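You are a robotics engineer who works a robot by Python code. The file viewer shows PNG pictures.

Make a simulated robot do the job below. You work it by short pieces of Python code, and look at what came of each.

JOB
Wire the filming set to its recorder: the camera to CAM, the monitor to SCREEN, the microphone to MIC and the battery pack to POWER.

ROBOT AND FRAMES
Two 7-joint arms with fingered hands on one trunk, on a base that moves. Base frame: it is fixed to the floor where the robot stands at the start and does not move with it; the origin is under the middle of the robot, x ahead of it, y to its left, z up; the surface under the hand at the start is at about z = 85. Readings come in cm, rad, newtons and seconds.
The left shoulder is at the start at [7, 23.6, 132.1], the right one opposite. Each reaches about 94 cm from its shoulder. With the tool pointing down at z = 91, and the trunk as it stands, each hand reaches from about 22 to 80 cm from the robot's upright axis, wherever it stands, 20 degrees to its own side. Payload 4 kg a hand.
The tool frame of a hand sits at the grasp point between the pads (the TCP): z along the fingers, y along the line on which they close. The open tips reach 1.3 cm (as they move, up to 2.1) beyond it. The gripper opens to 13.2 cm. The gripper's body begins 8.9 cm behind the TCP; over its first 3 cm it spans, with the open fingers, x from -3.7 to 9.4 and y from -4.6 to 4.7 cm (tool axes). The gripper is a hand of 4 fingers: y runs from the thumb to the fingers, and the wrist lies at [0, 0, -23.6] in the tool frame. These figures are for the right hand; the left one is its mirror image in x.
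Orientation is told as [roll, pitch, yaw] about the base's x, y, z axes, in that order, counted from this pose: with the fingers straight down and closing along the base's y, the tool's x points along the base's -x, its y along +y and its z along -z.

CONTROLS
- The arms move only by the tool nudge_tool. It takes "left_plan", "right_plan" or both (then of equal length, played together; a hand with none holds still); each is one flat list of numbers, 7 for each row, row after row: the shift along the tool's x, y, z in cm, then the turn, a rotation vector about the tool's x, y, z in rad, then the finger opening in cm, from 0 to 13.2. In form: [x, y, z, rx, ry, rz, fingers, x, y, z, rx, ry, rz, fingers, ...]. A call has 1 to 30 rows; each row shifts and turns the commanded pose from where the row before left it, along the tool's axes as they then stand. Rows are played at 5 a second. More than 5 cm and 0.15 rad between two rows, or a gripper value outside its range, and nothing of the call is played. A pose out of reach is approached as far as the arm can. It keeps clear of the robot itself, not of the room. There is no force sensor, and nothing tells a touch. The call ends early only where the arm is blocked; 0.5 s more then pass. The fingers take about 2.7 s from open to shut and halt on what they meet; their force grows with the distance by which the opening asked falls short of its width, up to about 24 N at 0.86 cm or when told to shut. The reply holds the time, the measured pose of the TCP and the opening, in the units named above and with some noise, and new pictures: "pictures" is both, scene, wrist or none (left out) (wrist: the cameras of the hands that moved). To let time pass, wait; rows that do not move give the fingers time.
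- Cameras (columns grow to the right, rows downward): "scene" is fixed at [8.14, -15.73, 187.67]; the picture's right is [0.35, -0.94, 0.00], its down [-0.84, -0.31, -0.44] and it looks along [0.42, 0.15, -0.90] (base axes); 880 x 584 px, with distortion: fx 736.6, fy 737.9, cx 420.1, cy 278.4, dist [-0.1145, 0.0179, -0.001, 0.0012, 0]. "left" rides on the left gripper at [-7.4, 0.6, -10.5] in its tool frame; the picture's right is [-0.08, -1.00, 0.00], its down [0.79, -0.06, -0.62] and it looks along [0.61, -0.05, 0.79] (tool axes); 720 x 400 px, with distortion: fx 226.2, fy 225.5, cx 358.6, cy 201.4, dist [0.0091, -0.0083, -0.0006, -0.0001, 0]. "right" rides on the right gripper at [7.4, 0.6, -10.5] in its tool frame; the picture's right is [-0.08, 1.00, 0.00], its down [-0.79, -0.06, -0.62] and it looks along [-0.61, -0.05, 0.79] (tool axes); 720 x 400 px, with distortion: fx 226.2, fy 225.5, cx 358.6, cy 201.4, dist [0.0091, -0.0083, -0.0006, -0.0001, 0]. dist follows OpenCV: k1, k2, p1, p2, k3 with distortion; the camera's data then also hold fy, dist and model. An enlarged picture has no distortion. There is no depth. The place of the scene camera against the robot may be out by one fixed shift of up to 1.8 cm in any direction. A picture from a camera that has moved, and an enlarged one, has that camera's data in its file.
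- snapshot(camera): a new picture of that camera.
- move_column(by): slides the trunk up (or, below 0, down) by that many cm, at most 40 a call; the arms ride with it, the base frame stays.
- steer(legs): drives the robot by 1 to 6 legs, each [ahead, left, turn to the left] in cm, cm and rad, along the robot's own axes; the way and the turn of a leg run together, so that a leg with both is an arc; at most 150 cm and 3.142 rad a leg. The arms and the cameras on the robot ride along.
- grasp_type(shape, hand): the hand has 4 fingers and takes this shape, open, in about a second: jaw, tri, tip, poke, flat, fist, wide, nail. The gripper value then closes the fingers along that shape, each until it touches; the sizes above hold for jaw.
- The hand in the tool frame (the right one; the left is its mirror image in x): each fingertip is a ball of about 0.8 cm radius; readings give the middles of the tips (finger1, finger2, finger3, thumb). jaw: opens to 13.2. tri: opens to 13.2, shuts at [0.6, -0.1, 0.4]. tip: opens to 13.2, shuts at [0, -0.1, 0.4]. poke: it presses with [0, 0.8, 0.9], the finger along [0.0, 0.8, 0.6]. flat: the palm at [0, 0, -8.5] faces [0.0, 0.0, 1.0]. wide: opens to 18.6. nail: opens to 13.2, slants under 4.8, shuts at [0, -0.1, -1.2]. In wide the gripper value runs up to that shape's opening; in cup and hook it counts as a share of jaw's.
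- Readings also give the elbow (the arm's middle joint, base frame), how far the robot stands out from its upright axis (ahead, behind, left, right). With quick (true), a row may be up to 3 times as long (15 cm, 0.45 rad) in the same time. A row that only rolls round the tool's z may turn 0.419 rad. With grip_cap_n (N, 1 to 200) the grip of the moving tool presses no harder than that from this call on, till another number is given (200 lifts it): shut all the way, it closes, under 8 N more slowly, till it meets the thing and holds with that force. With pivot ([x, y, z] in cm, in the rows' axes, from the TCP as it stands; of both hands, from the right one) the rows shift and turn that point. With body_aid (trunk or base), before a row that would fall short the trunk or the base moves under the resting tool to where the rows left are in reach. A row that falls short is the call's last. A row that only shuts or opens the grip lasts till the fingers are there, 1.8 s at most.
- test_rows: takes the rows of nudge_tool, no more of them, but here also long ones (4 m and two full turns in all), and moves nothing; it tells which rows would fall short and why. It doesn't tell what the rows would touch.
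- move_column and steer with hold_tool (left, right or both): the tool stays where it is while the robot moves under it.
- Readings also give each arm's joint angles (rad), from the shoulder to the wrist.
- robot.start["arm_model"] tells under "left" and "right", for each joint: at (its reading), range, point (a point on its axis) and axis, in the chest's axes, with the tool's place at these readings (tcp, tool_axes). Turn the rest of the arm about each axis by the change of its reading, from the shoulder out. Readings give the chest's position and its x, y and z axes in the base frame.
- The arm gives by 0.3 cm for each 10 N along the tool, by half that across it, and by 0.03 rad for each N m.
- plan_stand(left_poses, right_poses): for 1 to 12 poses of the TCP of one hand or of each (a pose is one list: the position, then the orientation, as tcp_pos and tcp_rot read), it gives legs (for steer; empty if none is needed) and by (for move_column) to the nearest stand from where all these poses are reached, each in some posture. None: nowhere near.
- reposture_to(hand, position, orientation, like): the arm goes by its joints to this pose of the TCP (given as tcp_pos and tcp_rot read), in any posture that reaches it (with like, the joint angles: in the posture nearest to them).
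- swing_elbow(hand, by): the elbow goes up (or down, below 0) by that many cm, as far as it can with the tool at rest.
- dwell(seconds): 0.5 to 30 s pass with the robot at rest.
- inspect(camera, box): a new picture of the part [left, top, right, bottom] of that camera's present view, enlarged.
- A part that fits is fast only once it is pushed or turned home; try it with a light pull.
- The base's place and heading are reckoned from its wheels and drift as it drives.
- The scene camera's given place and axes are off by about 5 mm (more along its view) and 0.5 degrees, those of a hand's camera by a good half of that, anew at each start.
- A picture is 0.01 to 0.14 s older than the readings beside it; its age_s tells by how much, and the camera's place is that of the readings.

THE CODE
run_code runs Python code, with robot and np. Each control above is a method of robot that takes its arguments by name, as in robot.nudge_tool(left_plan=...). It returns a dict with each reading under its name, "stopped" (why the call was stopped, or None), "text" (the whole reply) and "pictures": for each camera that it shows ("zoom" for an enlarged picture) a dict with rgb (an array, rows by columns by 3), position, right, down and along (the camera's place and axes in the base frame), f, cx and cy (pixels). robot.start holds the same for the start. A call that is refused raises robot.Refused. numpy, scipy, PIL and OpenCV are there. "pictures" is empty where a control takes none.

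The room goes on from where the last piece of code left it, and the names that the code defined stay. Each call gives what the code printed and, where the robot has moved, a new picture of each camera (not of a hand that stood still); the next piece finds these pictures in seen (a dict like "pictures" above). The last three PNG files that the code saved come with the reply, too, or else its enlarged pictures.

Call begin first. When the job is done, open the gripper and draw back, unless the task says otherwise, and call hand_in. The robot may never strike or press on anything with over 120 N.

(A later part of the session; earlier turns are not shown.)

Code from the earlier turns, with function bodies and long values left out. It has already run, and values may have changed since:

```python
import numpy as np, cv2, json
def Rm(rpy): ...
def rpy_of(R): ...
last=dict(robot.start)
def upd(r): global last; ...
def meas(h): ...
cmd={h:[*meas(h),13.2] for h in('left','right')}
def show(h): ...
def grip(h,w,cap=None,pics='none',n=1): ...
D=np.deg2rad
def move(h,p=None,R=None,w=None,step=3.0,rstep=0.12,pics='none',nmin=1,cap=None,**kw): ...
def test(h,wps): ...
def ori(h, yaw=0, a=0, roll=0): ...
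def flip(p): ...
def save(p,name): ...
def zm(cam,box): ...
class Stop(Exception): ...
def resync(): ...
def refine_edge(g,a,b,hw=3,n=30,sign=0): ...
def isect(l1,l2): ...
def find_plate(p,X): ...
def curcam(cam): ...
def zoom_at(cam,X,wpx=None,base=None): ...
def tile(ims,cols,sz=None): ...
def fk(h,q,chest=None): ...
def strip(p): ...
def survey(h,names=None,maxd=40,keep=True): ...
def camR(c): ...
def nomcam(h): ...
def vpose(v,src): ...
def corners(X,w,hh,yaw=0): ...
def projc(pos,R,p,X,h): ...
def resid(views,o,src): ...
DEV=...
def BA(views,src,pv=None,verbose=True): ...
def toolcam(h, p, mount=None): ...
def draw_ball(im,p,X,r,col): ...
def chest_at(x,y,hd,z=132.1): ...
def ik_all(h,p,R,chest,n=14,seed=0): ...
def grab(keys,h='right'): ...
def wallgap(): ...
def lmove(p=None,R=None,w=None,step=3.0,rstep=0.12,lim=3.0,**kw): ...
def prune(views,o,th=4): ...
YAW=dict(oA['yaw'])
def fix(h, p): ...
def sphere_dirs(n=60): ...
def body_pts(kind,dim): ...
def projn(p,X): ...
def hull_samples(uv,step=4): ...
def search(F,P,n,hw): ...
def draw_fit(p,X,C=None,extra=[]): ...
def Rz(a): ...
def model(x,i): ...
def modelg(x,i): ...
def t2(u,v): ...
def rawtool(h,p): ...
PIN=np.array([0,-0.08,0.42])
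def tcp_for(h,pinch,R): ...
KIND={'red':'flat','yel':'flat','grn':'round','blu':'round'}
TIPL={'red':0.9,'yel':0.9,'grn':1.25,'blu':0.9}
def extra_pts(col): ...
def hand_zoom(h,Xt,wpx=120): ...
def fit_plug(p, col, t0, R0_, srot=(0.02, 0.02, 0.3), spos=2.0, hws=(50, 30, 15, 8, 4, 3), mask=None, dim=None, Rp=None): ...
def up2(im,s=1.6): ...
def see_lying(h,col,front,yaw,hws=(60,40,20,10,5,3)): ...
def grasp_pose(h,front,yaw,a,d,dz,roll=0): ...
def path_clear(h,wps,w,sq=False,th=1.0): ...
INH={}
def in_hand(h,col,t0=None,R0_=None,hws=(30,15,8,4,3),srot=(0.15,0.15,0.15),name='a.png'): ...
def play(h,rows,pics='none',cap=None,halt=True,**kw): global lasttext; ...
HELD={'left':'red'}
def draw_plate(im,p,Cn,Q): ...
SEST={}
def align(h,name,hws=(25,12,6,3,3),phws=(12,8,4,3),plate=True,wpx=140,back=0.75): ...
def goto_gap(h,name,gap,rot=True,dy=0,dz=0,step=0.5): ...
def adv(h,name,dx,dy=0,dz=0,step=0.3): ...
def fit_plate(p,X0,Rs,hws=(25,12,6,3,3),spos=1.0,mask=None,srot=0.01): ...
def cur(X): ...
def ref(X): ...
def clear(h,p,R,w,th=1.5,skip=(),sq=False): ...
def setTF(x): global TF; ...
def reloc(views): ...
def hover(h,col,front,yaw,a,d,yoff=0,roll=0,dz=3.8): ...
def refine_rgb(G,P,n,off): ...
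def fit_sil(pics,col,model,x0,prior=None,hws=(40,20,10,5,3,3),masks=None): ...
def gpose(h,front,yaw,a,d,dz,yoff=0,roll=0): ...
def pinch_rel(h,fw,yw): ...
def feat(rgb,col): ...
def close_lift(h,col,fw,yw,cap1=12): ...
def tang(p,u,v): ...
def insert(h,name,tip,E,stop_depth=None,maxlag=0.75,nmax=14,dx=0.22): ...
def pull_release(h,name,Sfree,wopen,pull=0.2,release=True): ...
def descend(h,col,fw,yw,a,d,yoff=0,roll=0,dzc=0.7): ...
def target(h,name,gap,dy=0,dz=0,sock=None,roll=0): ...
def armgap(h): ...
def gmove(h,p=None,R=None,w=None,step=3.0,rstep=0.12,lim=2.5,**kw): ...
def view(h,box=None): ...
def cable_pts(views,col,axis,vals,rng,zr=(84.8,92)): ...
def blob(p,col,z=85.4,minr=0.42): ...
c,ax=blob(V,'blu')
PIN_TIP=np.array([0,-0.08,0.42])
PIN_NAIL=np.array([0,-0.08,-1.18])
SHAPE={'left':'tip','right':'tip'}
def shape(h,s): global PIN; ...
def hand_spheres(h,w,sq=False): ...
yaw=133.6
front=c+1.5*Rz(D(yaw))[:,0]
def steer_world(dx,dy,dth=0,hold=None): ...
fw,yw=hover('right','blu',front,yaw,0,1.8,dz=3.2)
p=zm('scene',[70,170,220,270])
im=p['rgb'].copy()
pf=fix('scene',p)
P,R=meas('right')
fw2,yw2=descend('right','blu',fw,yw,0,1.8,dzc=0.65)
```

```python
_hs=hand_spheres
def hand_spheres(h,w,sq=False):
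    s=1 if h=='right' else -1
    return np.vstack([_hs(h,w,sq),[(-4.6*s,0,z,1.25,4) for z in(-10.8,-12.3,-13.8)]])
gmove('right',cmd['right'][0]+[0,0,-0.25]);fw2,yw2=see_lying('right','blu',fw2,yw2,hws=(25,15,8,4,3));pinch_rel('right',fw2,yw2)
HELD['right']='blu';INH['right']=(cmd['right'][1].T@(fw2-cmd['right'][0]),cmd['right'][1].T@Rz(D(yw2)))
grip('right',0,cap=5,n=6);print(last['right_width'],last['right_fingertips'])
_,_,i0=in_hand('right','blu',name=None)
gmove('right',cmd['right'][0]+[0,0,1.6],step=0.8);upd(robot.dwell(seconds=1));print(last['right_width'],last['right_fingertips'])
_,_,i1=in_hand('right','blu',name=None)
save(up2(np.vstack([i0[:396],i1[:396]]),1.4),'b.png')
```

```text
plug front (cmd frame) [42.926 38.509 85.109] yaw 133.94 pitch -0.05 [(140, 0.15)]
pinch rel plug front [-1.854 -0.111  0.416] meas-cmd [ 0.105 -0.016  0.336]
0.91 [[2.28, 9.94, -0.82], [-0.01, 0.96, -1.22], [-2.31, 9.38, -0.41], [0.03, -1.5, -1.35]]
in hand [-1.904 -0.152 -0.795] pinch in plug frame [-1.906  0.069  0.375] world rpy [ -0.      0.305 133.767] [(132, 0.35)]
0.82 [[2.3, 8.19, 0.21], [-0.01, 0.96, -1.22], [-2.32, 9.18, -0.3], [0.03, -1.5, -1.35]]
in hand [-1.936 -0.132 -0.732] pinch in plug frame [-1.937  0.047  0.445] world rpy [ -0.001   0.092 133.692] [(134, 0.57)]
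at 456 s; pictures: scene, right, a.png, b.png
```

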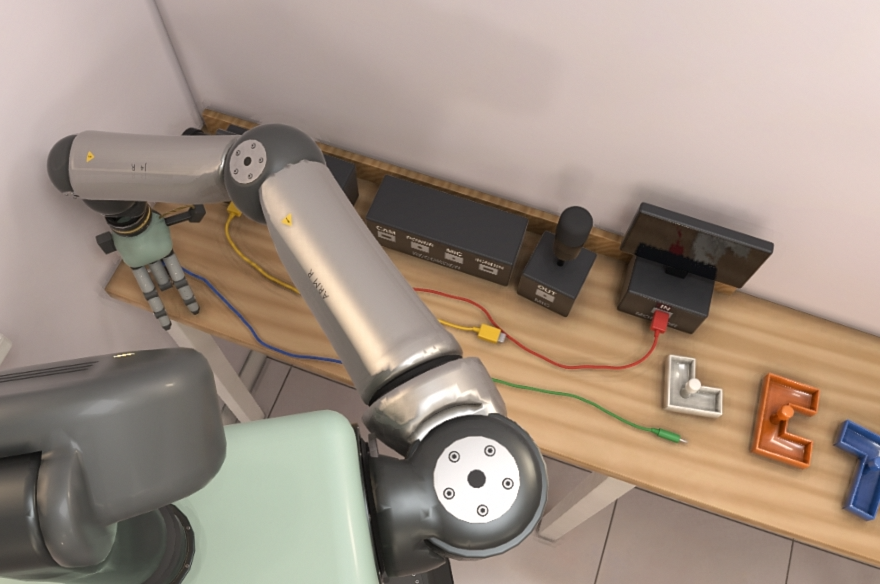

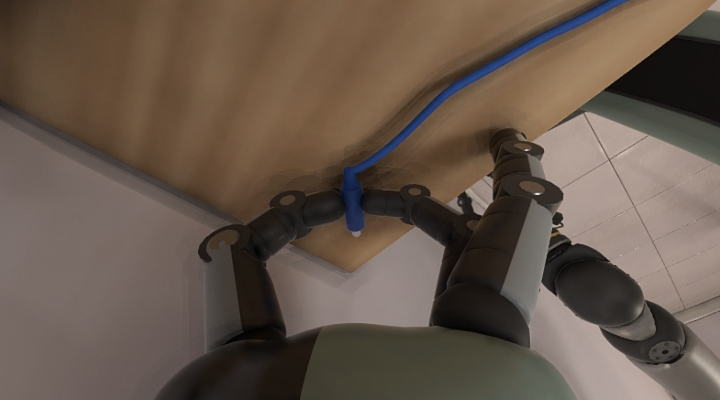

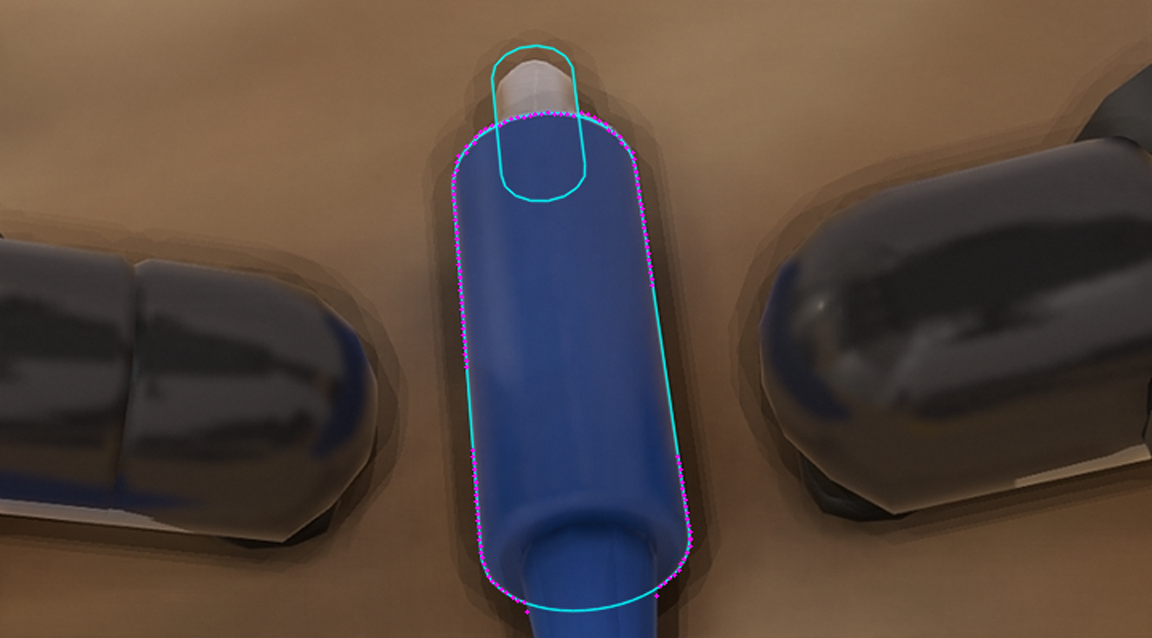

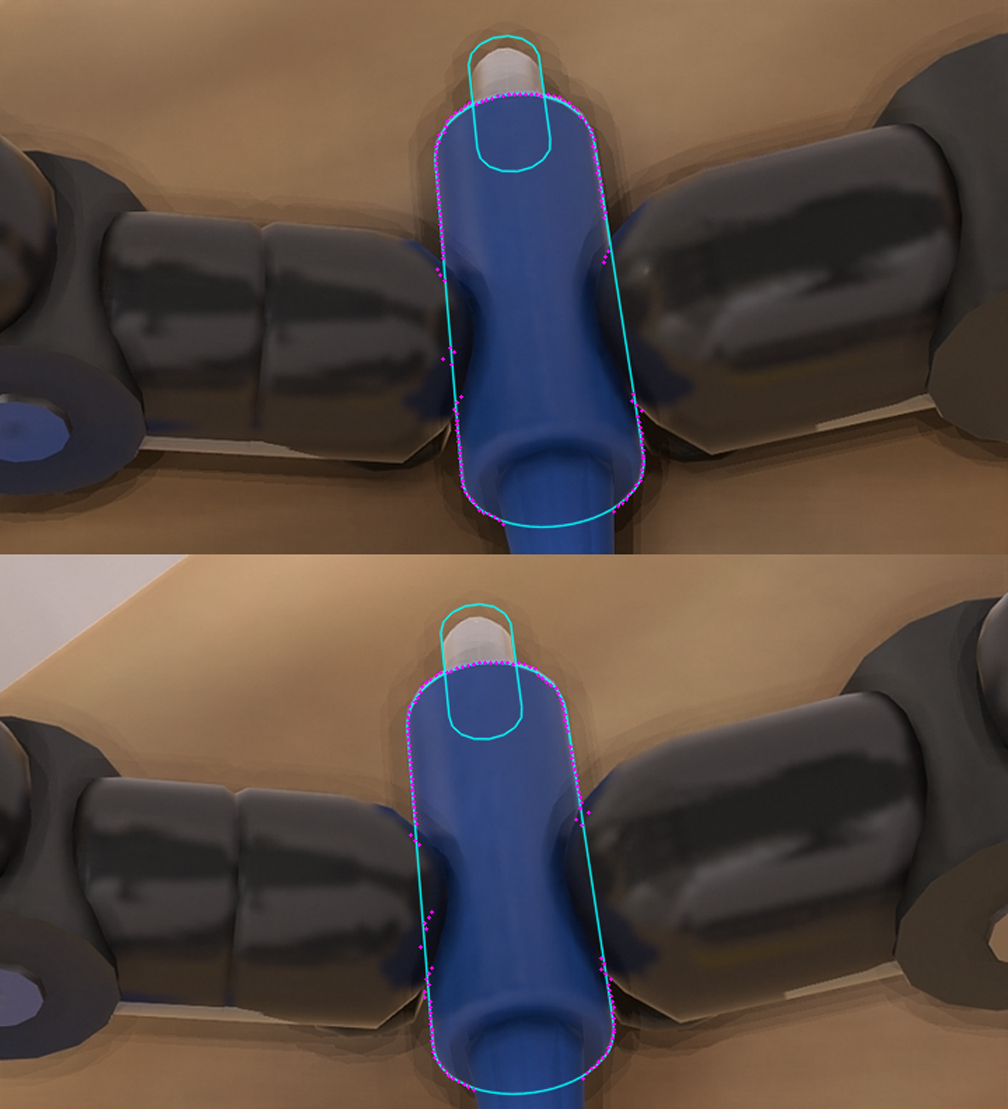

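```python
R=ori('right',95,0);P=tcp_for('right',[43.3,37.5,0],R);P[2]=cmd['right'][0][2]
gmove('right',P,R,step=0.8,rstep=0.07);gmove('right',P+[0,0,-1.35],R,step=0.4)
t,Rp,_=in_hand('right','blu',name=None);fw=cmd['right'][0]+cmd['right'][1]@t
grip('right',2.3,n=3);gmove('right',cmd['right'][0]+[0,0,2.5],step=1)
fw,yw=see_lying('right','blu',fw,95)
fw,yw=hover('right','blu',fw,yw,22,2.0,dz=2.8)
```

```text
in hand [-1.947 -0.124 -0.683] pinch in plug frame [-1.942  0.047  0.517] world rpy [-0.002 -0.589 95.08 ] [(128, 0.27)]
plug front (cmd frame) [43.173 39.406 85.358] yaw 95.19 pitch 0.12 [(159, 0.16)]
at grasp []
path clearance {}
plug front (cmd frame) [43.189 39.455 85.351] yaw 95.38 pitch -0.08 [(136, 0.22)]
at 472 s; pictures: scene, right, a.png
```

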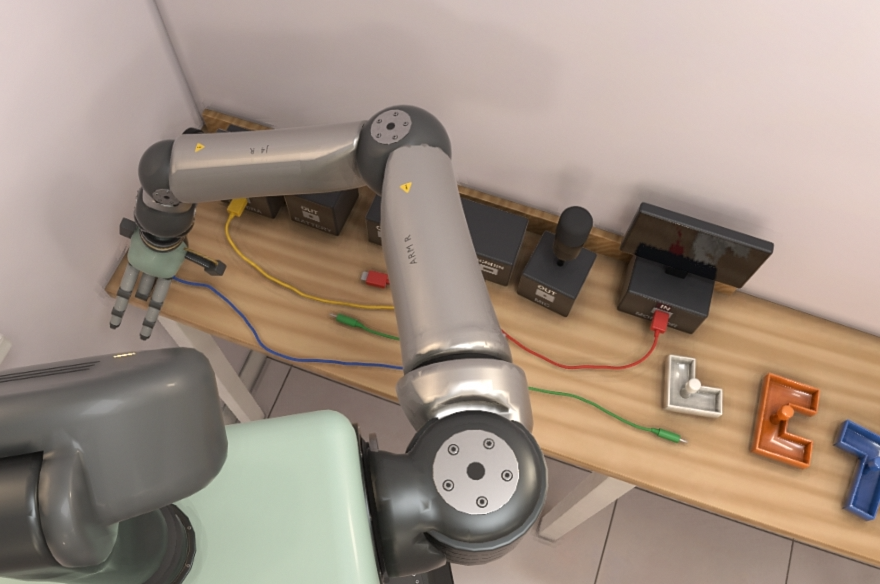

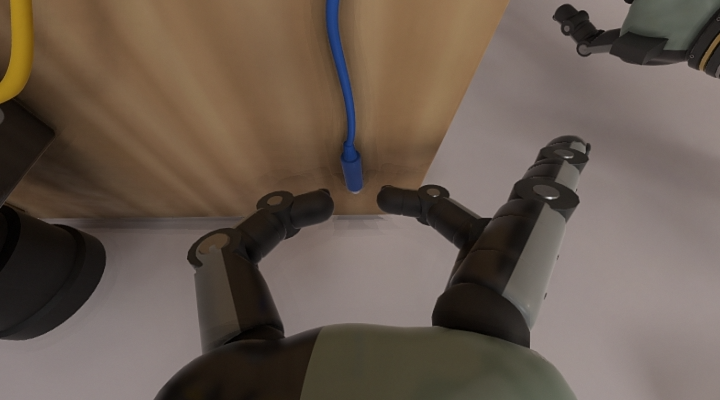

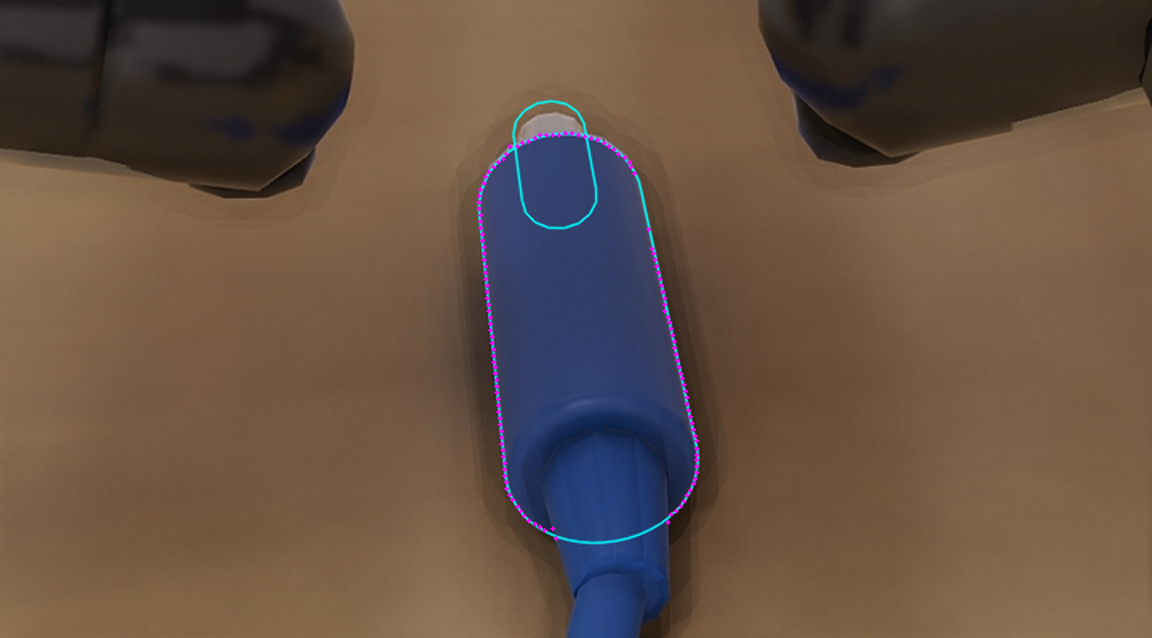

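```python
fw2,yw2=descend('right','blu',fw,yw,22,2.0,dzc=0.5)
def close_round(h,col,fw,yw,caps=(12,)):
    HELD[h]=col;INH[h]=(cmd[h][1].T@(fw-cmd[h][0]),cmd[h][1].T@Rz(D(yw)))
    grip(h,0,cap=5,n=6);print(last[h+'_width'],last[h+'_fingertips'])
    ims=[in_hand(h,col,name=None)[2][:396]]
    gmove(h,cmd[h][0]+[0,0,2.0],step=0.8);upd(robot.dwell(seconds=1));print(last[h+'_width'],last[h+'_fingertips'])
    ims.append(in_hand(h,col,name=None)[2][:396])
    for c_ in caps:
        grip(h,0,cap=c_,n=4);upd(robot.dwell(seconds=2));print(c_,last[h+'_width'],last[h+'_fingertips']);ims.append(in_hand(h,col,name=None)[2][:396])
    save(tile(ims,2),'b.png')
close_round('right','blu',fw2,yw2,caps=(10,))
```

```text
[]
plug front (cmd frame) [43.174 39.53  85.505] yaw 95.44 pitch -0.01 [(69, 0.3)]
pinch rel plug front [-2.076 -0.006  1.196] meas-cmd [ 0.054 -0.126 -0.097]
plug front (cmd frame) [43.154 39.501 85.213] yaw 95.56 pitch -0.04 [(79, 0.28)]
pinch rel plug front [-1.974 -0.019  0.592] meas-cmd [ 0.138 -0.101  0.299]
0.76 [[2.35, 9.33, -0.5], [-0.01, 1.01, -1.07], [-2.24, 9.26, -0.44], [0.03, -1.53, -1.38]]
in hand [-1.525 -0.175 -0.013] pinch in plug frame [-1.855  0.084  0.499] world rpy [-0.002  0.384 95.083] [(94, 0.29)]
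0.68 [[2.27, 9.01, -0.3], [-0.01, 1.01, -1.07], [-2.31, 9.09, -0.29], [0.01, -1.5, -1.31]]
in hand [-1.532 -0.179  0.148] pinch in plug frame [-1.928  0.085  0.63 ] world rpy [-0.002  0.807 95.03 ] [(89, 0.26)]
10 0.62 [[2.33, 8.52, 0.04], [-0.01, 1.01, -1.07], [-2.42, 8.63, 0.01], [0.01, -1.5, -1.31]]
in hand [-1.545 -0.156  0.162] pinch in plug frame [-1.943  0.071  0.642] world rpy [ 0.001  0.673 95.289] [(84, 0.28)]
at 483 s; pictures: scene, right, a.png, b.png
```

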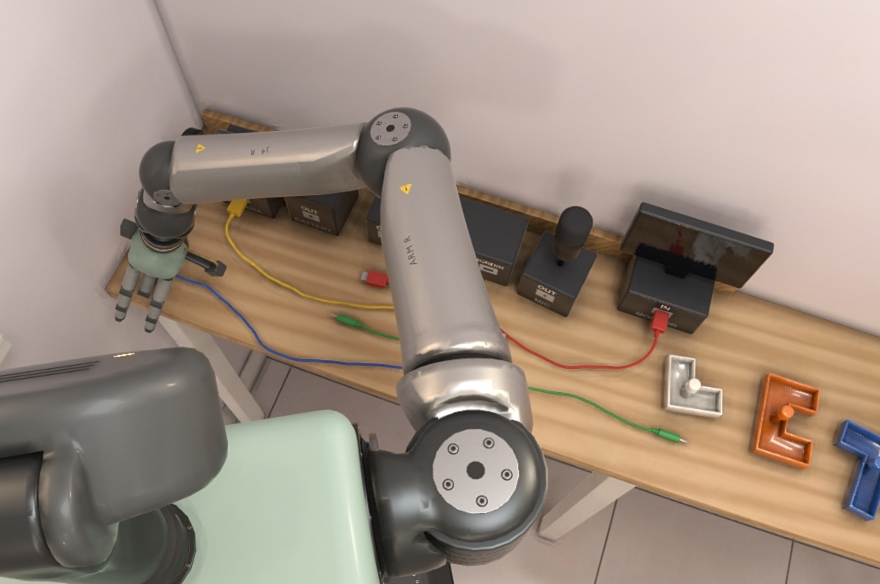

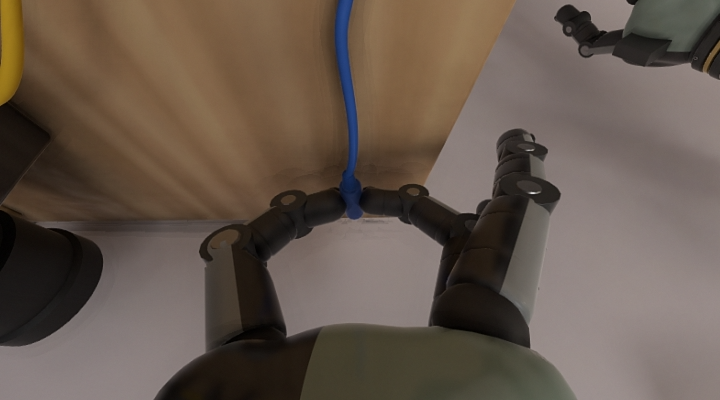

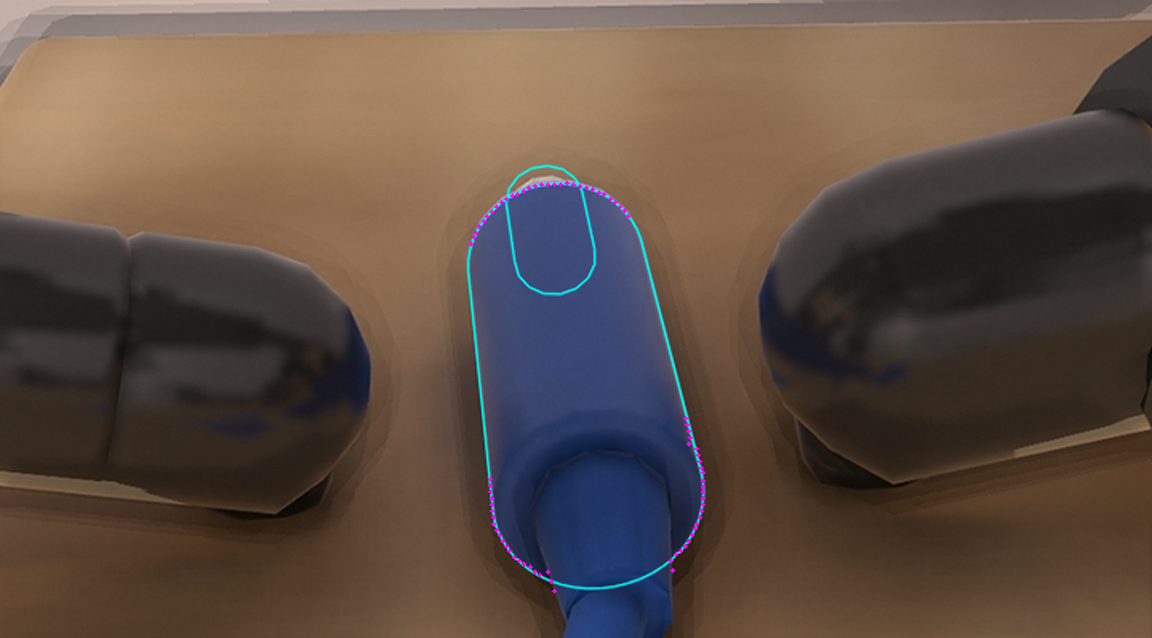

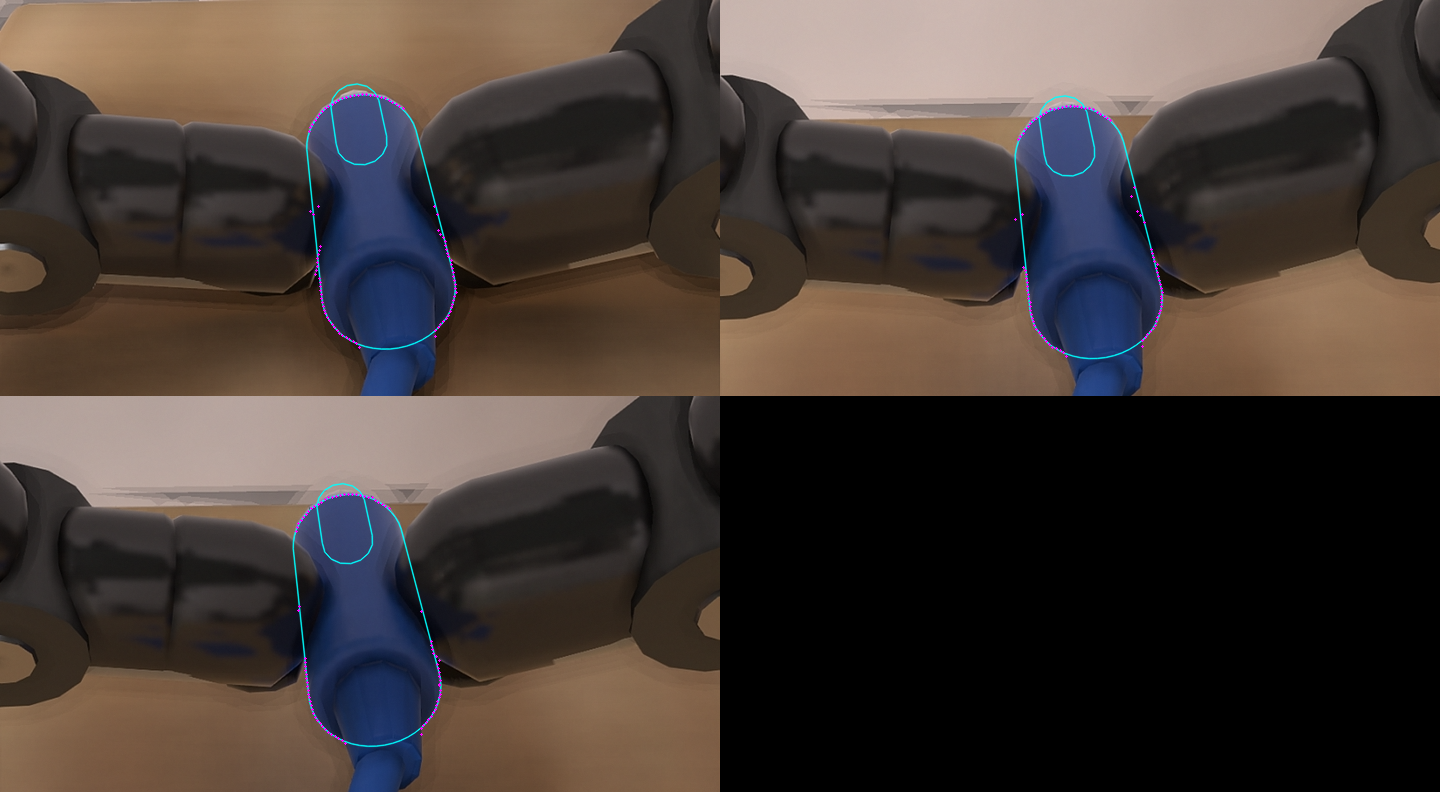

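```python
def feat(rgb,col):
    f=cv2.GaussianBlur(rgb.astype(np.float32),(0,0),0.7);R,G,B=f[...,0],f[...,1],f[...,2];S=R+G+B+30
    if col=='red': return np.clip((R-1.75*G)/S*5+0.4,0,1)
    if col=='yel': return np.clip(((G-B)/S-0.105)/0.11,0,1)
    if col=='grn': return np.clip(((G-R)/S+0.03)/0.15,0,1)
    if col=='blu': return np.clip(((B-R)/S+0.025)/0.16,0,1)
in_hand('right','blu',name=None,hws=(8,4,3))
for i in range(2):
    for k in range(5): grip('right',0,n=1);upd(robot.dwell(seconds=1.5))
    print(last['right_width'],last['right_fingertips']);in_hand('right','blu',hws=(8,4,3))
for roll in(45,50,55,60):
    print(roll,clear('right',*target('right','battery',-0.95,roll=roll),0.6,sq=True),clear('right',*target('right','battery',-0.95,roll=roll),2.2))
```

```text
in hand [-1.534 -0.16   0.145] pinch in plug frame [-1.926  0.071  0.63 ] world rpy [-0.     0.702 95.167] [(94, 0.28)]
0.62 [[2.31, 8.41, 0.02], [-0.01, 1.01, -1.07], [-2.39, 8.42, 0.11], [0.0, -1.44, -1.23]]
in hand [-1.537 -0.163  0.139] pinch in plug frame [-1.928  0.057  0.623] world rpy [-0.006  0.707 94.664] [(95, 0.32)]
0.62 [[2.31, 8.41, 0.02], [-0.01, 1.01, -1.07], [-2.39, 8.42, 0.11], [0.0, -1.44, -1.23]]
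in hand [-1.535 -0.156  0.15 ] pinch in plug frame [-1.931  0.061  0.634] world rpy [-0.003  0.723 94.968] [(94, 0.34)]
45 [('camera', 'f3', 0.27), ('battery', 'thumb', 1.01), ('battery', 'f2', 1.04), ('battery', 'f3', 0.26)] [('table', 'thumb', 1.41), ('camera', 'f3', 0.62), ('battery', 'thumb', 1.02), ('battery', 'f2', 1.03)]
50 [('table', 'thumb', 1.28), ('camera', 'f3', 0.78), ('battery', 'thumb', 1.01), ('battery', 'f2', 1.04), ('battery', 'f3', 0.46)] [('table', 'thumb', 0.94), ('camera', 'f3', 1.38), ('battery', 'thumb', 1.02), ('battery', 'f2', 1.04)]
55 [('table', 'thumb', 0.75), ('camera', 'f3', 1.33), ('battery', 'thumb', 1.01), ('battery', 'f2', 1.05), ('battery', 'f3', 0.71)] [('table', 'thumb', 0.39), ('battery', 'thumb', 1.02), ('battery', 'f2', 1.04)]
60 [('table', 'thumb', 0.24), ('battery', 'thumb', 1.01), ('battery', 'f2', 1.05), ('battery', 'f3', 1.0)] [('table', 'thumb', -0.14), ('battery', 'thumb', 1.01), ('battery', 'f2', 1.05)]
at 501 s; pictures: scene, a.png
```

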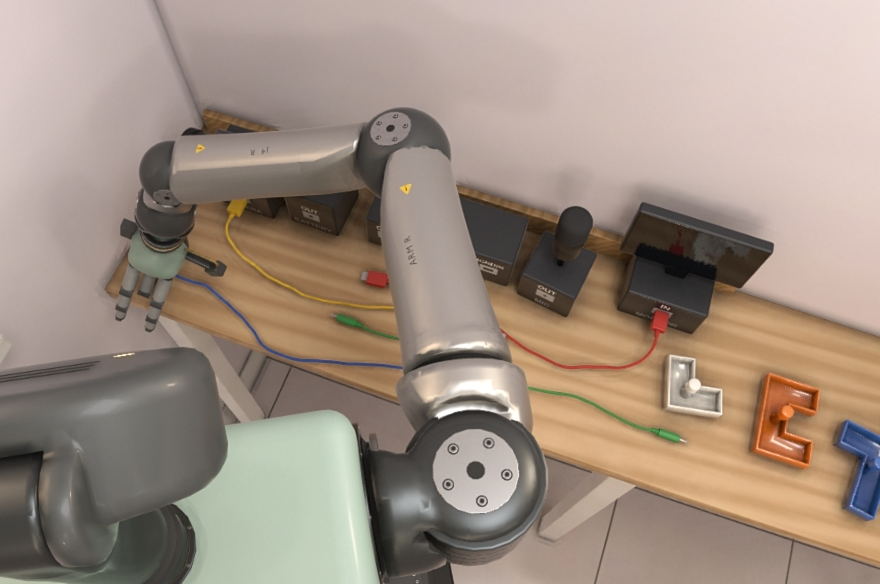

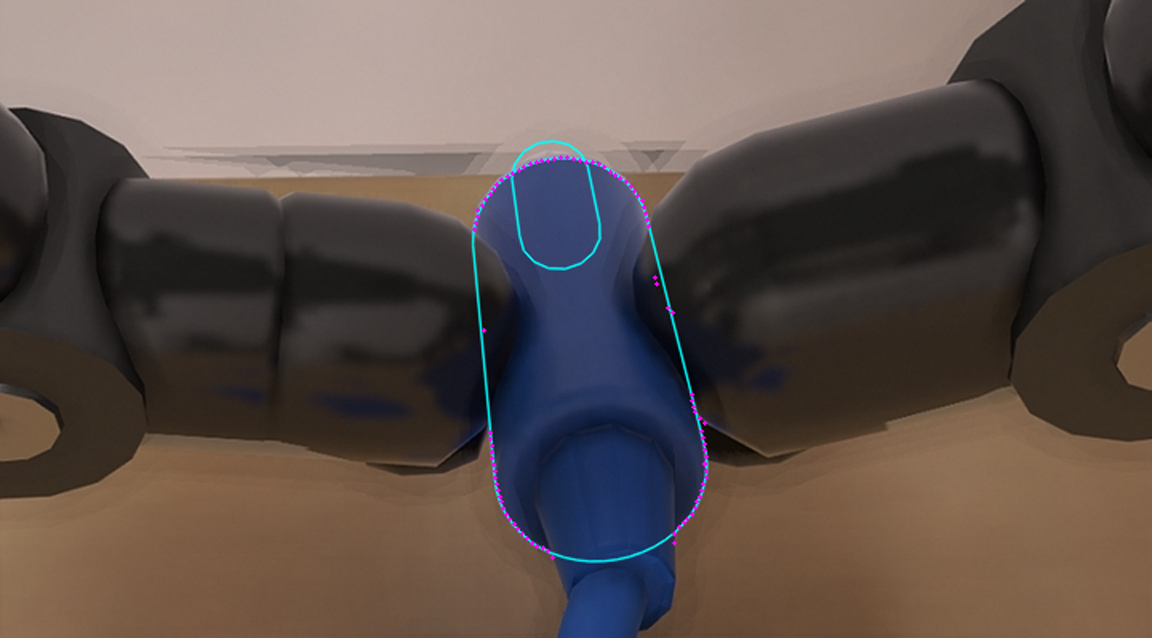

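```python
def carry(h,wps,wmin,step=1.5,rstep=0.08):
    for p_,R_ in wps:
        gmove(h,p_,R_,step=step,rstep=rstep);print(np.round(cmd[h][0],1),'w',last[h+'_width'],'gap',round(armgap(h),1),last[h+'_elbow'])
        if last[h+'_width']<wmin: raise Stop('grip changed')
Pm,Rm_=target('right','battery',2.0,roll=48)
wps=[([44,36,90.5],ori('right',90,22)),([47,28,92],ori('right',55,22,12)),([50.5,21,92],ori('right',15,22,30)),(Pm+[-0.7,0,1.8],Rm_),(Pm,Rm_)]
res=path_clear('right',wps,0.6,True);test('right',wps)
carry('right',wps,0.45)
tip,E=align('right','battery',phws=(15,8,4,3),hws=(40,20,10,5,3,3),back=0.3)
```

```text
path clearance {}
every row is in reach
right fingertips at the last pose, as now bent (base frame): [[52.9, 25.2, 94.2], [54.4, 18.8, 90.0], [57.1, 23.7, 95.4], [54.3, 17.0, 88.3]]
[44.  36.  90.5] w 0.62 gap 10.5 [52.51, -2.28, 125.47]
[47. 28. 92.] w 0.62 gap 7.5 [54.92, -11.83, 123.73]
[50.5 21.  92. ] w 0.63 gap 6.6 [54.83, -22.71, 120.21]
[54.1 19.  90.4] w 0.58 gap 5.3 [50.99, -30.83, 115.34]
[54.8 19.  88.6] w 0.58 gap 4.7 [50.73, -30.75, 114.44]
tip rel socket [-1.793 -0.309 -0.08 ] rpy [48.002 -0.317 -0.746] | sock cmd [58.891 18.648 88.848] pinch [-1.893  0.061  0.663] [(90, 0.47)] (array([36, 36, 17, 10]), 0.17)
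   meas-cmd [ 0.149 -0.152  0.075] [ 0.268  0.043 -0.409] w 0.58
at 523 s; pictures: scene, right, a.png
```

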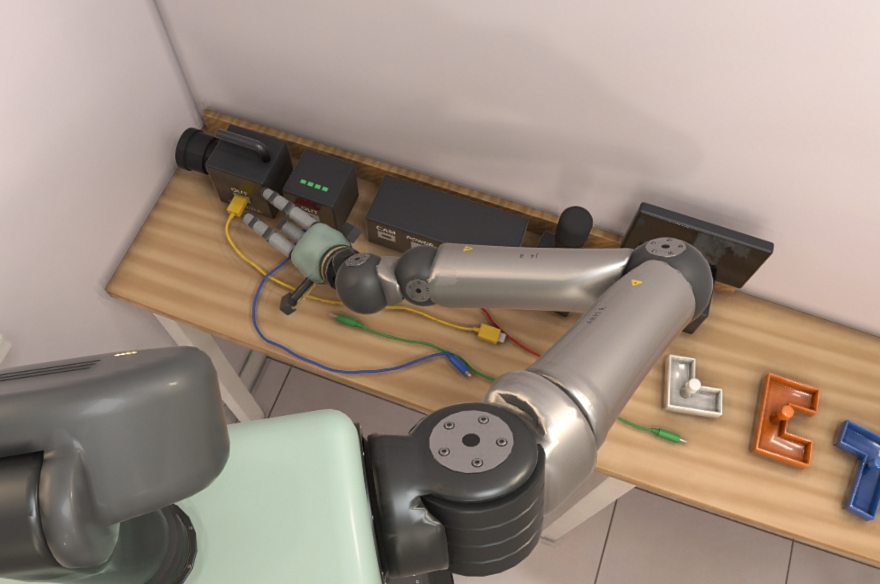

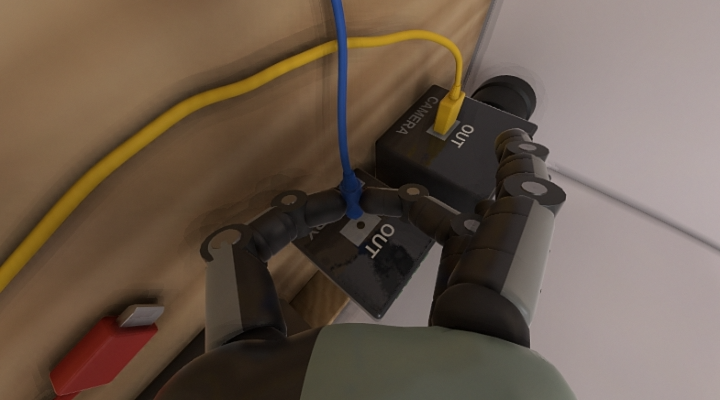

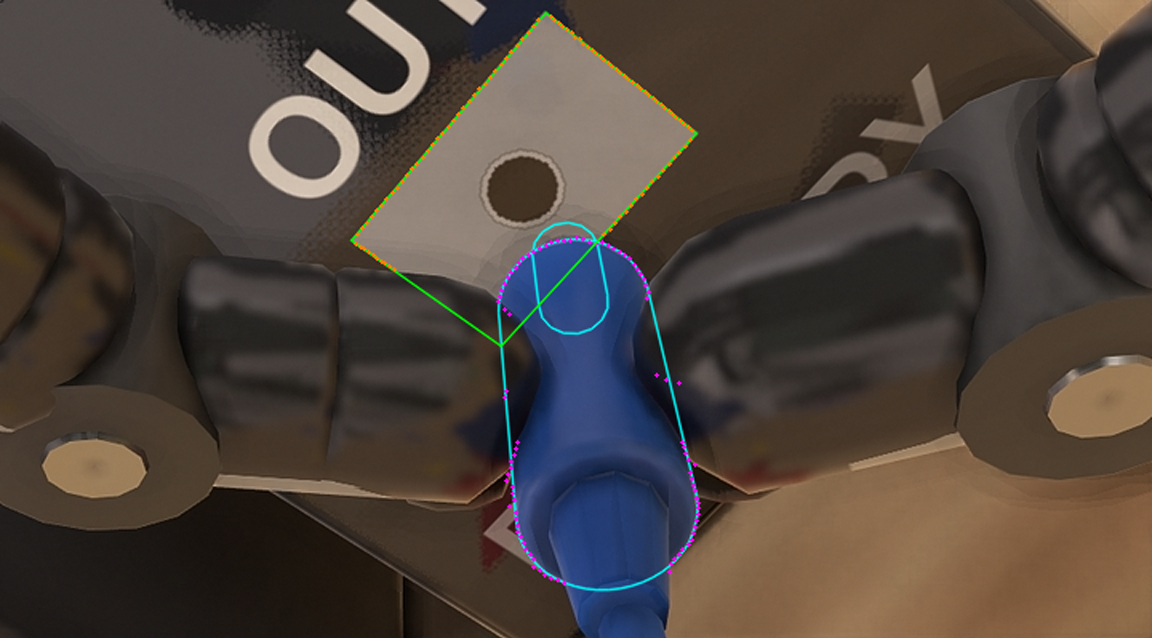

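```python
_align=align
def align(h,name,**k):
    if KIND[HELD[h]]=='round': k.setdefault('back',0.3);k.setdefault('wpx',130)
    return _align(h,name,**k)
goto_gap('right','battery',0.9);tip,E=align('right','battery',hws=(14,8,4,3))
goto_gap('right','battery',0.3,rot=False);tip,E=align('right','battery',hws=(14,8,4,3))
tip,E,Sfree=insert('right','battery',tip,E,maxlag=0.45,nmax=6,dx=0.2)
```

```text
tip rel socket [-0.804  0.052 -0.04 ] rpy [48.    -0.254  0.025] | sock cmd [58.795 18.606 88.901] pinch [-1.892  0.057  0.666] [(99, 0.49)] (array([35, 34, 18,  0]), 0.07)
   meas-cmd [ 0.243 -0.105  0.072] [ 0.157 -0.476  0.063] w 0.58
tip rel socket [-0.382  0.021  0.016] rpy [48.    -0.304 -0.003] | sock cmd [58.869 18.578 88.893] pinch [-1.885  0.055  0.661] [(97, 0.32)] (array([34, 36, 15,  0]), 0.08)
   meas-cmd [-0.019 -0.193  0.072] [ 0.158 -0.476  0.163] w 0.58
step 0.26 -0.02 -0.02 lag before 0.0
tip rel socket [-0.149 -0.005 -0.075] rpy [48.    -0.346 -0.073] | sock cmd [58.9   18.578 88.968] pinch [-1.886  0.055  0.662] [(98, 0.34)] (array([33, 36, 13,  0]), 0.08)
   meas-cmd [ 0.03  -0.081 -0.002] [ 0.189 -0.381  0.063] w 0.58
step 0.2 0.0 0.08 lag before 0.03
tip rel socket [-1.178 -0.318  0.436] rpy [48.    -0.293 -0.051] | sock cmd [60.145 18.848 88.531] pinch [-1.891  0.055  0.661] [(100, 0.4)] (array([33, 36,  4,  0]), 0.08)
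   meas-cmd [ 0.02  -0.108  0.033] [ 0.189 -0.381  0.063] w 0.58
step 1.06 0.32 -0.44 lag before 1.26
tip rel socket [ 0.479  0.009 -0.037] rpy [48.258 -4.381 -6.359] | sock cmd [59.407 18.531 88.778] pinch [-1.71   0.07   0.612] [(101, 0.29)] (array([32, 36,  5,  1]), 0.17)
   meas-cmd [-0.48  -0.054  0.289] [ 1.167 -0.809  0.95 ] w 0.56
plug tilted
lag [ 0.539 -0.025 -0.115]
at 530 s; pictures: scene, right, a.png
```

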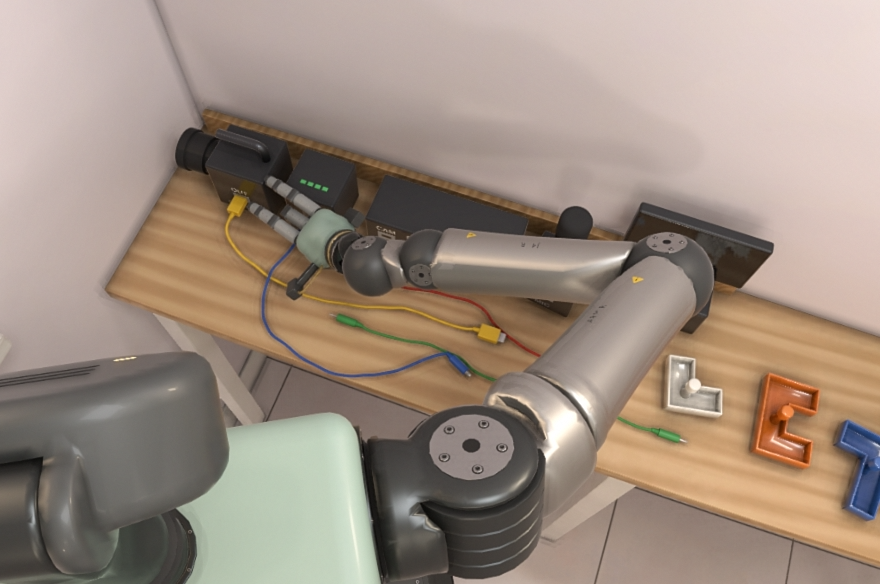

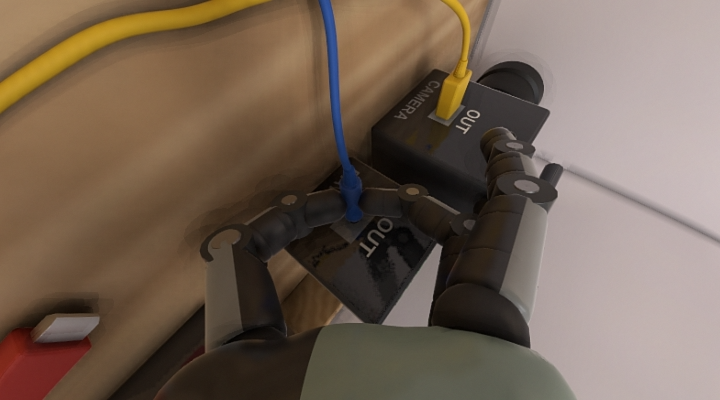

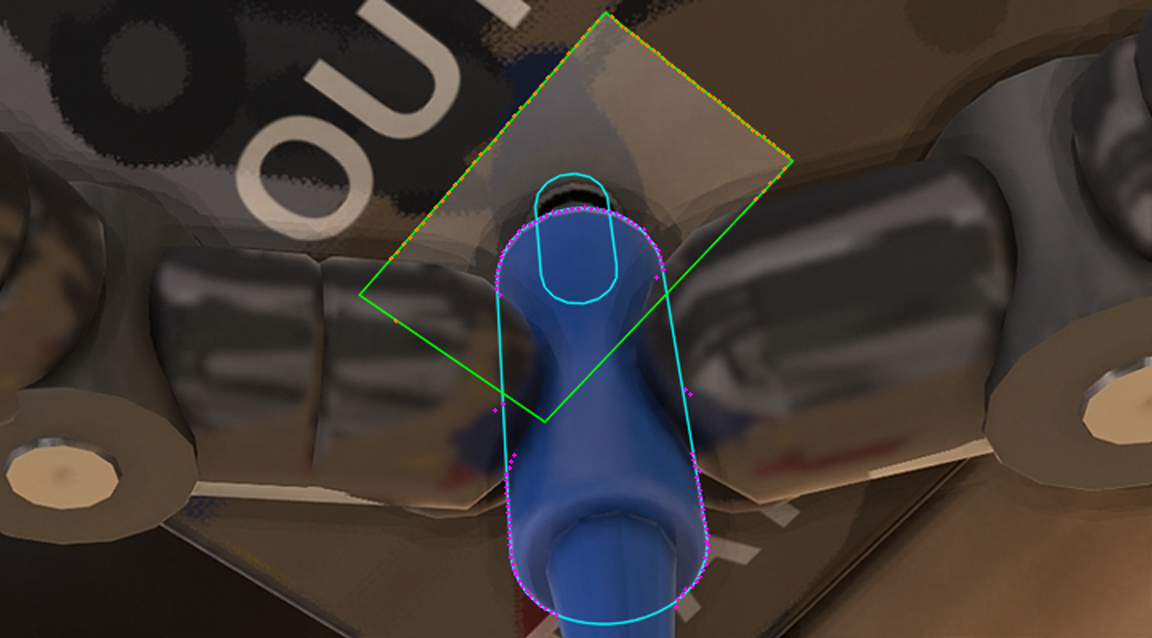

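```python
_fp=fit_plate;SPOS=[1.0]
def fit_plate(p,X0,Rs,hws=(25,12,6,3,3),spos=None,mask=None,srot=0.01):
    X,Cn,Q,st=_fp(p,X0,Rs,hws=hws,spos=SPOS[0],mask=mask,srot=srot)
    if SPOS[0]<0.5 and np.linalg.norm(X-X0)>0.45:
        print('plate fit jumped',X-X0);X,Cn,Q,st=_fp(p,X0,Rs,hws=hws,spos=0.03,mask=mask,srot=srot)
    return X,Cn,Q,st
def insert(h,name,tip,E,stop_depth=None,maxlag=0.75,nmax=14,dx=0.22,S0_=None,bias=0.5):
    col=HELD[h];full=TIPL[col];Rs=Rz(YAW[DEV[name]]);S0_=SEST[h,name].copy() if S0_ is None else S0_;stop_depth=stop_depth or full-0.05;SPOS[0]=0.12
    for i in range(nmax):
        lag=(Rs.T@(SEST[h,name]-S0_))[0]
        if tip[0]>=stop_depth: print('reached depth');break
        if abs(E[1])>8 or abs(E[2])>8: print('plug tilted');break
        if tip[0]<0.08:
            dy,dz=np.clip(-tip[1:],-.12,.12);d=dx if tip[0]>-0.25 and np.hypot(dy,dz)<0.09 else (min(0.3,-0.12-tip[0]) if tip[0]<-0.2 else 0)
        else:
            L=1.9+full-tip[0];dy=np.clip(0.8*L*D(E[2]),-.1,.1);dz=np.clip(-0.9*L*D(E[1]+bias),-.13,.1);d=dx if lag<maxlag and abs(E[1])<4 and abs(E[2])<4 else 0
            if lag>=maxlag and abs(E[1]+bias)<1.2 and abs(E[2])<1.2: print('lag limit');break
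        adv(h,name,d,dy,dz);print('step',round(d,2),round(dy,2),round(dz,2),'lag before',round(lag,2))
        if tip[0]>0.2: SEST[h,name]=SEST[h,name]+Rs@[0.5*d,0,0]
        tip,E=align(h,name,hws=(16,8,5,3,3))
        if last[h+'_width']<0.3: print('grip lost?');break
    print('lag',(Rs.T@(SEST[h,name]-S0_)));SPOS[0]=1.0
    return tip,E,S0_
Sfree=np.array([58.88,18.58,88.93]);SPOS[0]=0.12
adv('right','battery',-0.1,-0.25,0.3,step=0.2);SEST['right','battery']+=[-0.1,0,0.1];tip,E=align('right','battery',hws=(16,8,4,3),phws=(25,12,8,4,3))
```

```text
tip rel socket [ 0.43  -0.01  -0.009] rpy [48.144 -1.166 -4.   ] | sock cmd [59.37  18.407 88.901] pinch [-1.756  0.072  0.612] [(100, 0.33)] (array([29, 36,  0,  1]), 0.07)
   meas-cmd [-0.451  0.022  0.089] [ 0.437 -0.251  0.814] w 0.55
at 532 s; pictures: scene, a.png
```

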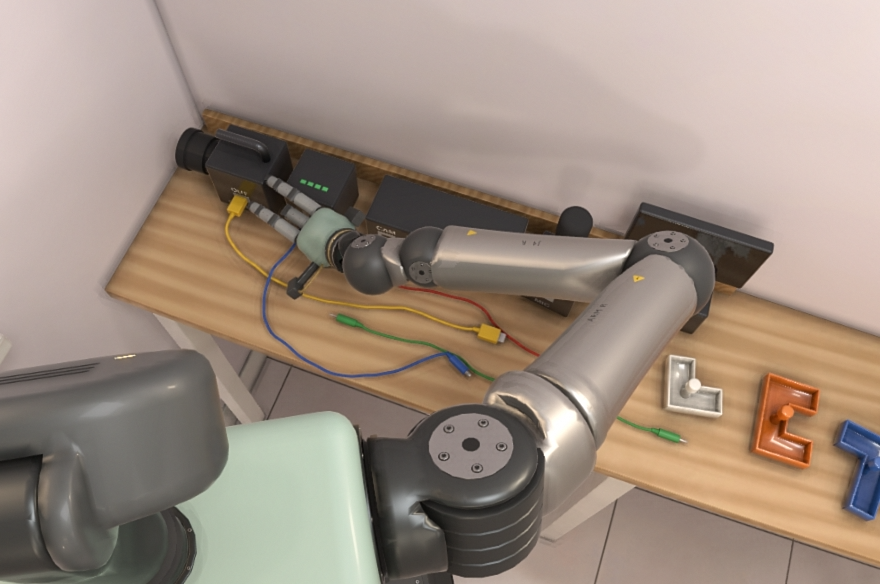

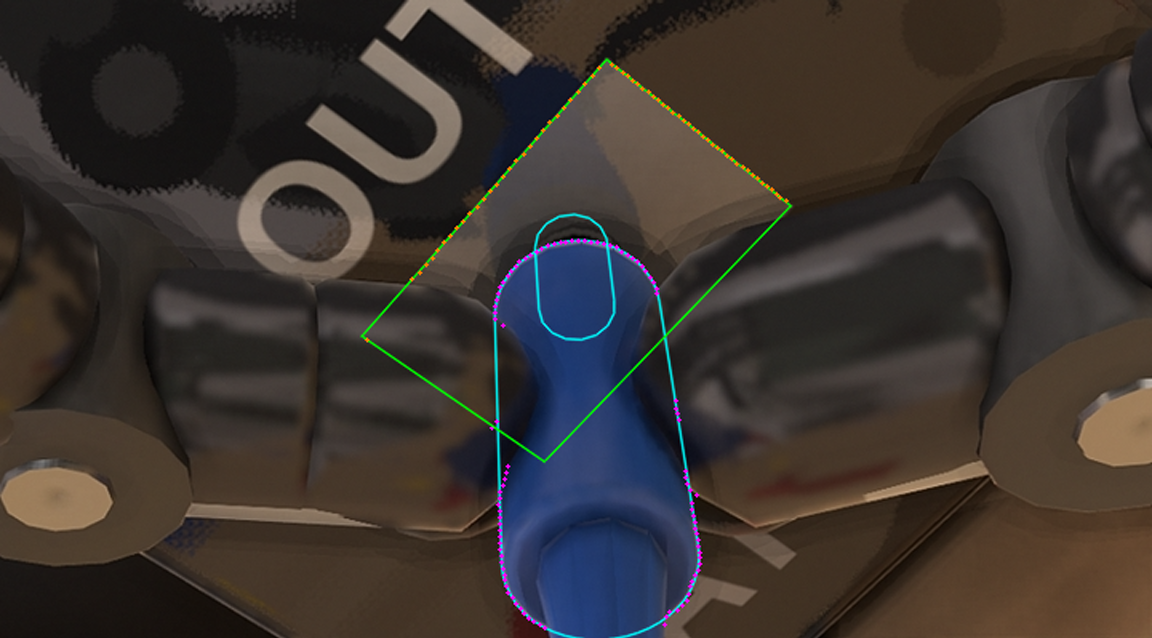

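```python
def align(h,name,**k):
    if KIND[HELD[h]]=='round': k.setdefault('back',0.65);k.setdefault('wpx',140)
    return _align(h,name,**k)
grip('right',0,cap=16,n=3);print(last['right_width'],last['right_fingertips']);tip,E=align('right','battery',hws=(16,8,4,3))
tip,E,_=insert('right','battery',tip,E,maxlag=0.65,nmax=5,dx=0.15,S0_=Sfree,bias=0)
```

```text
0.49 [[2.3, 7.8, 0.3], [0.01, 0.9, -1.04], [-2.28, 8.38, 0.16], [0.0, -1.44, -1.23]]
tip rel socket [ 0.359 -0.027  0.017] rpy [48.144 -1.042 -4.   ] | sock cmd [59.444 18.422 88.86 ] pinch [-1.758  0.077  0.619] [(95, 0.32)] (array([30, 36,  0,  2]), 0.08)
   meas-cmd [-0.451  0.022  0.099] [ 0.437 -0.251  0.714] w 0.49
step 0.15 -0.1 0.04 lag before 0.57
tip rel socket [ 0.515 -0.002 -0.02 ] rpy [48.131 -0.158 -2.788] | sock cmd [59.429 18.339 88.91 ] pinch [-1.766  0.077  0.598] [(94, 0.3)] (array([28, 36,  2,  0]), 0.1)
   meas-cmd [-0.536  0.168 -0.021] [ 0.468 -0.156  1.014] w 0.48
step 0.15 -0.09 0.01 lag before 0.56
tip rel socket [ 0.467 -0.019  0.01 ] rpy [48.122 -0.369 -0.783] | sock cmd [59.577 18.358 88.901] pinch [-1.724  0.071  0.596] [(89, 0.32)] (array([27, 33,  1,  0]), 0.09)
   meas-cmd [-0.493  0.143  0.064] [0.442 0.379 0.661] w 0.49
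lag limit
lag [ 0.706 -0.194 -0.029]
at 536 s; pictures: scene, a.png
```

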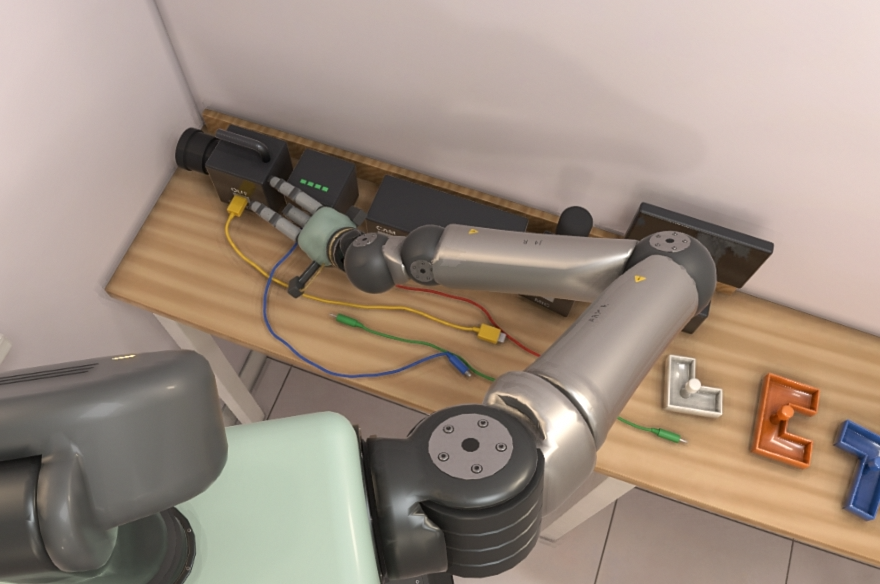

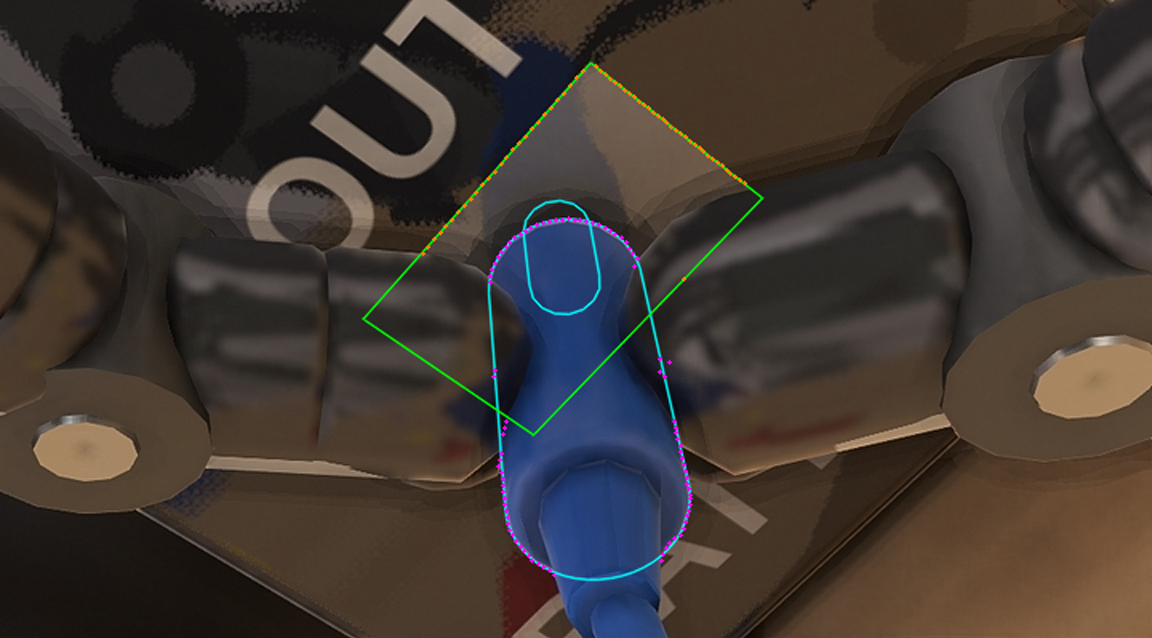

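```python
P,R=meas('right');print(clear('right',P,R,0.5,sq=True));print([ref(P+R@np.array(x)) for x in last['right_fingertips']])
p=zm('scene',[235,150,382,248]);save(p['rgb'],'b.png')
p=zm('right',[400,100,640,260]);save(up2(p['rgb']),'c.png')
```

```text
[('camera', 'f3', 0.33), ('battery', 'thumb', 1.31), ('battery', 'f2', 1.36), ('battery', 'f3', 0.6)]
[array([54.77 , 25.835, 93.819]), array([56.361, 19.661, 90.078]), array([58.968, 24.62 , 94.975]), array([56.294, 17.969, 88.451])]
at 536 s; pictures: b.png, c.png
```

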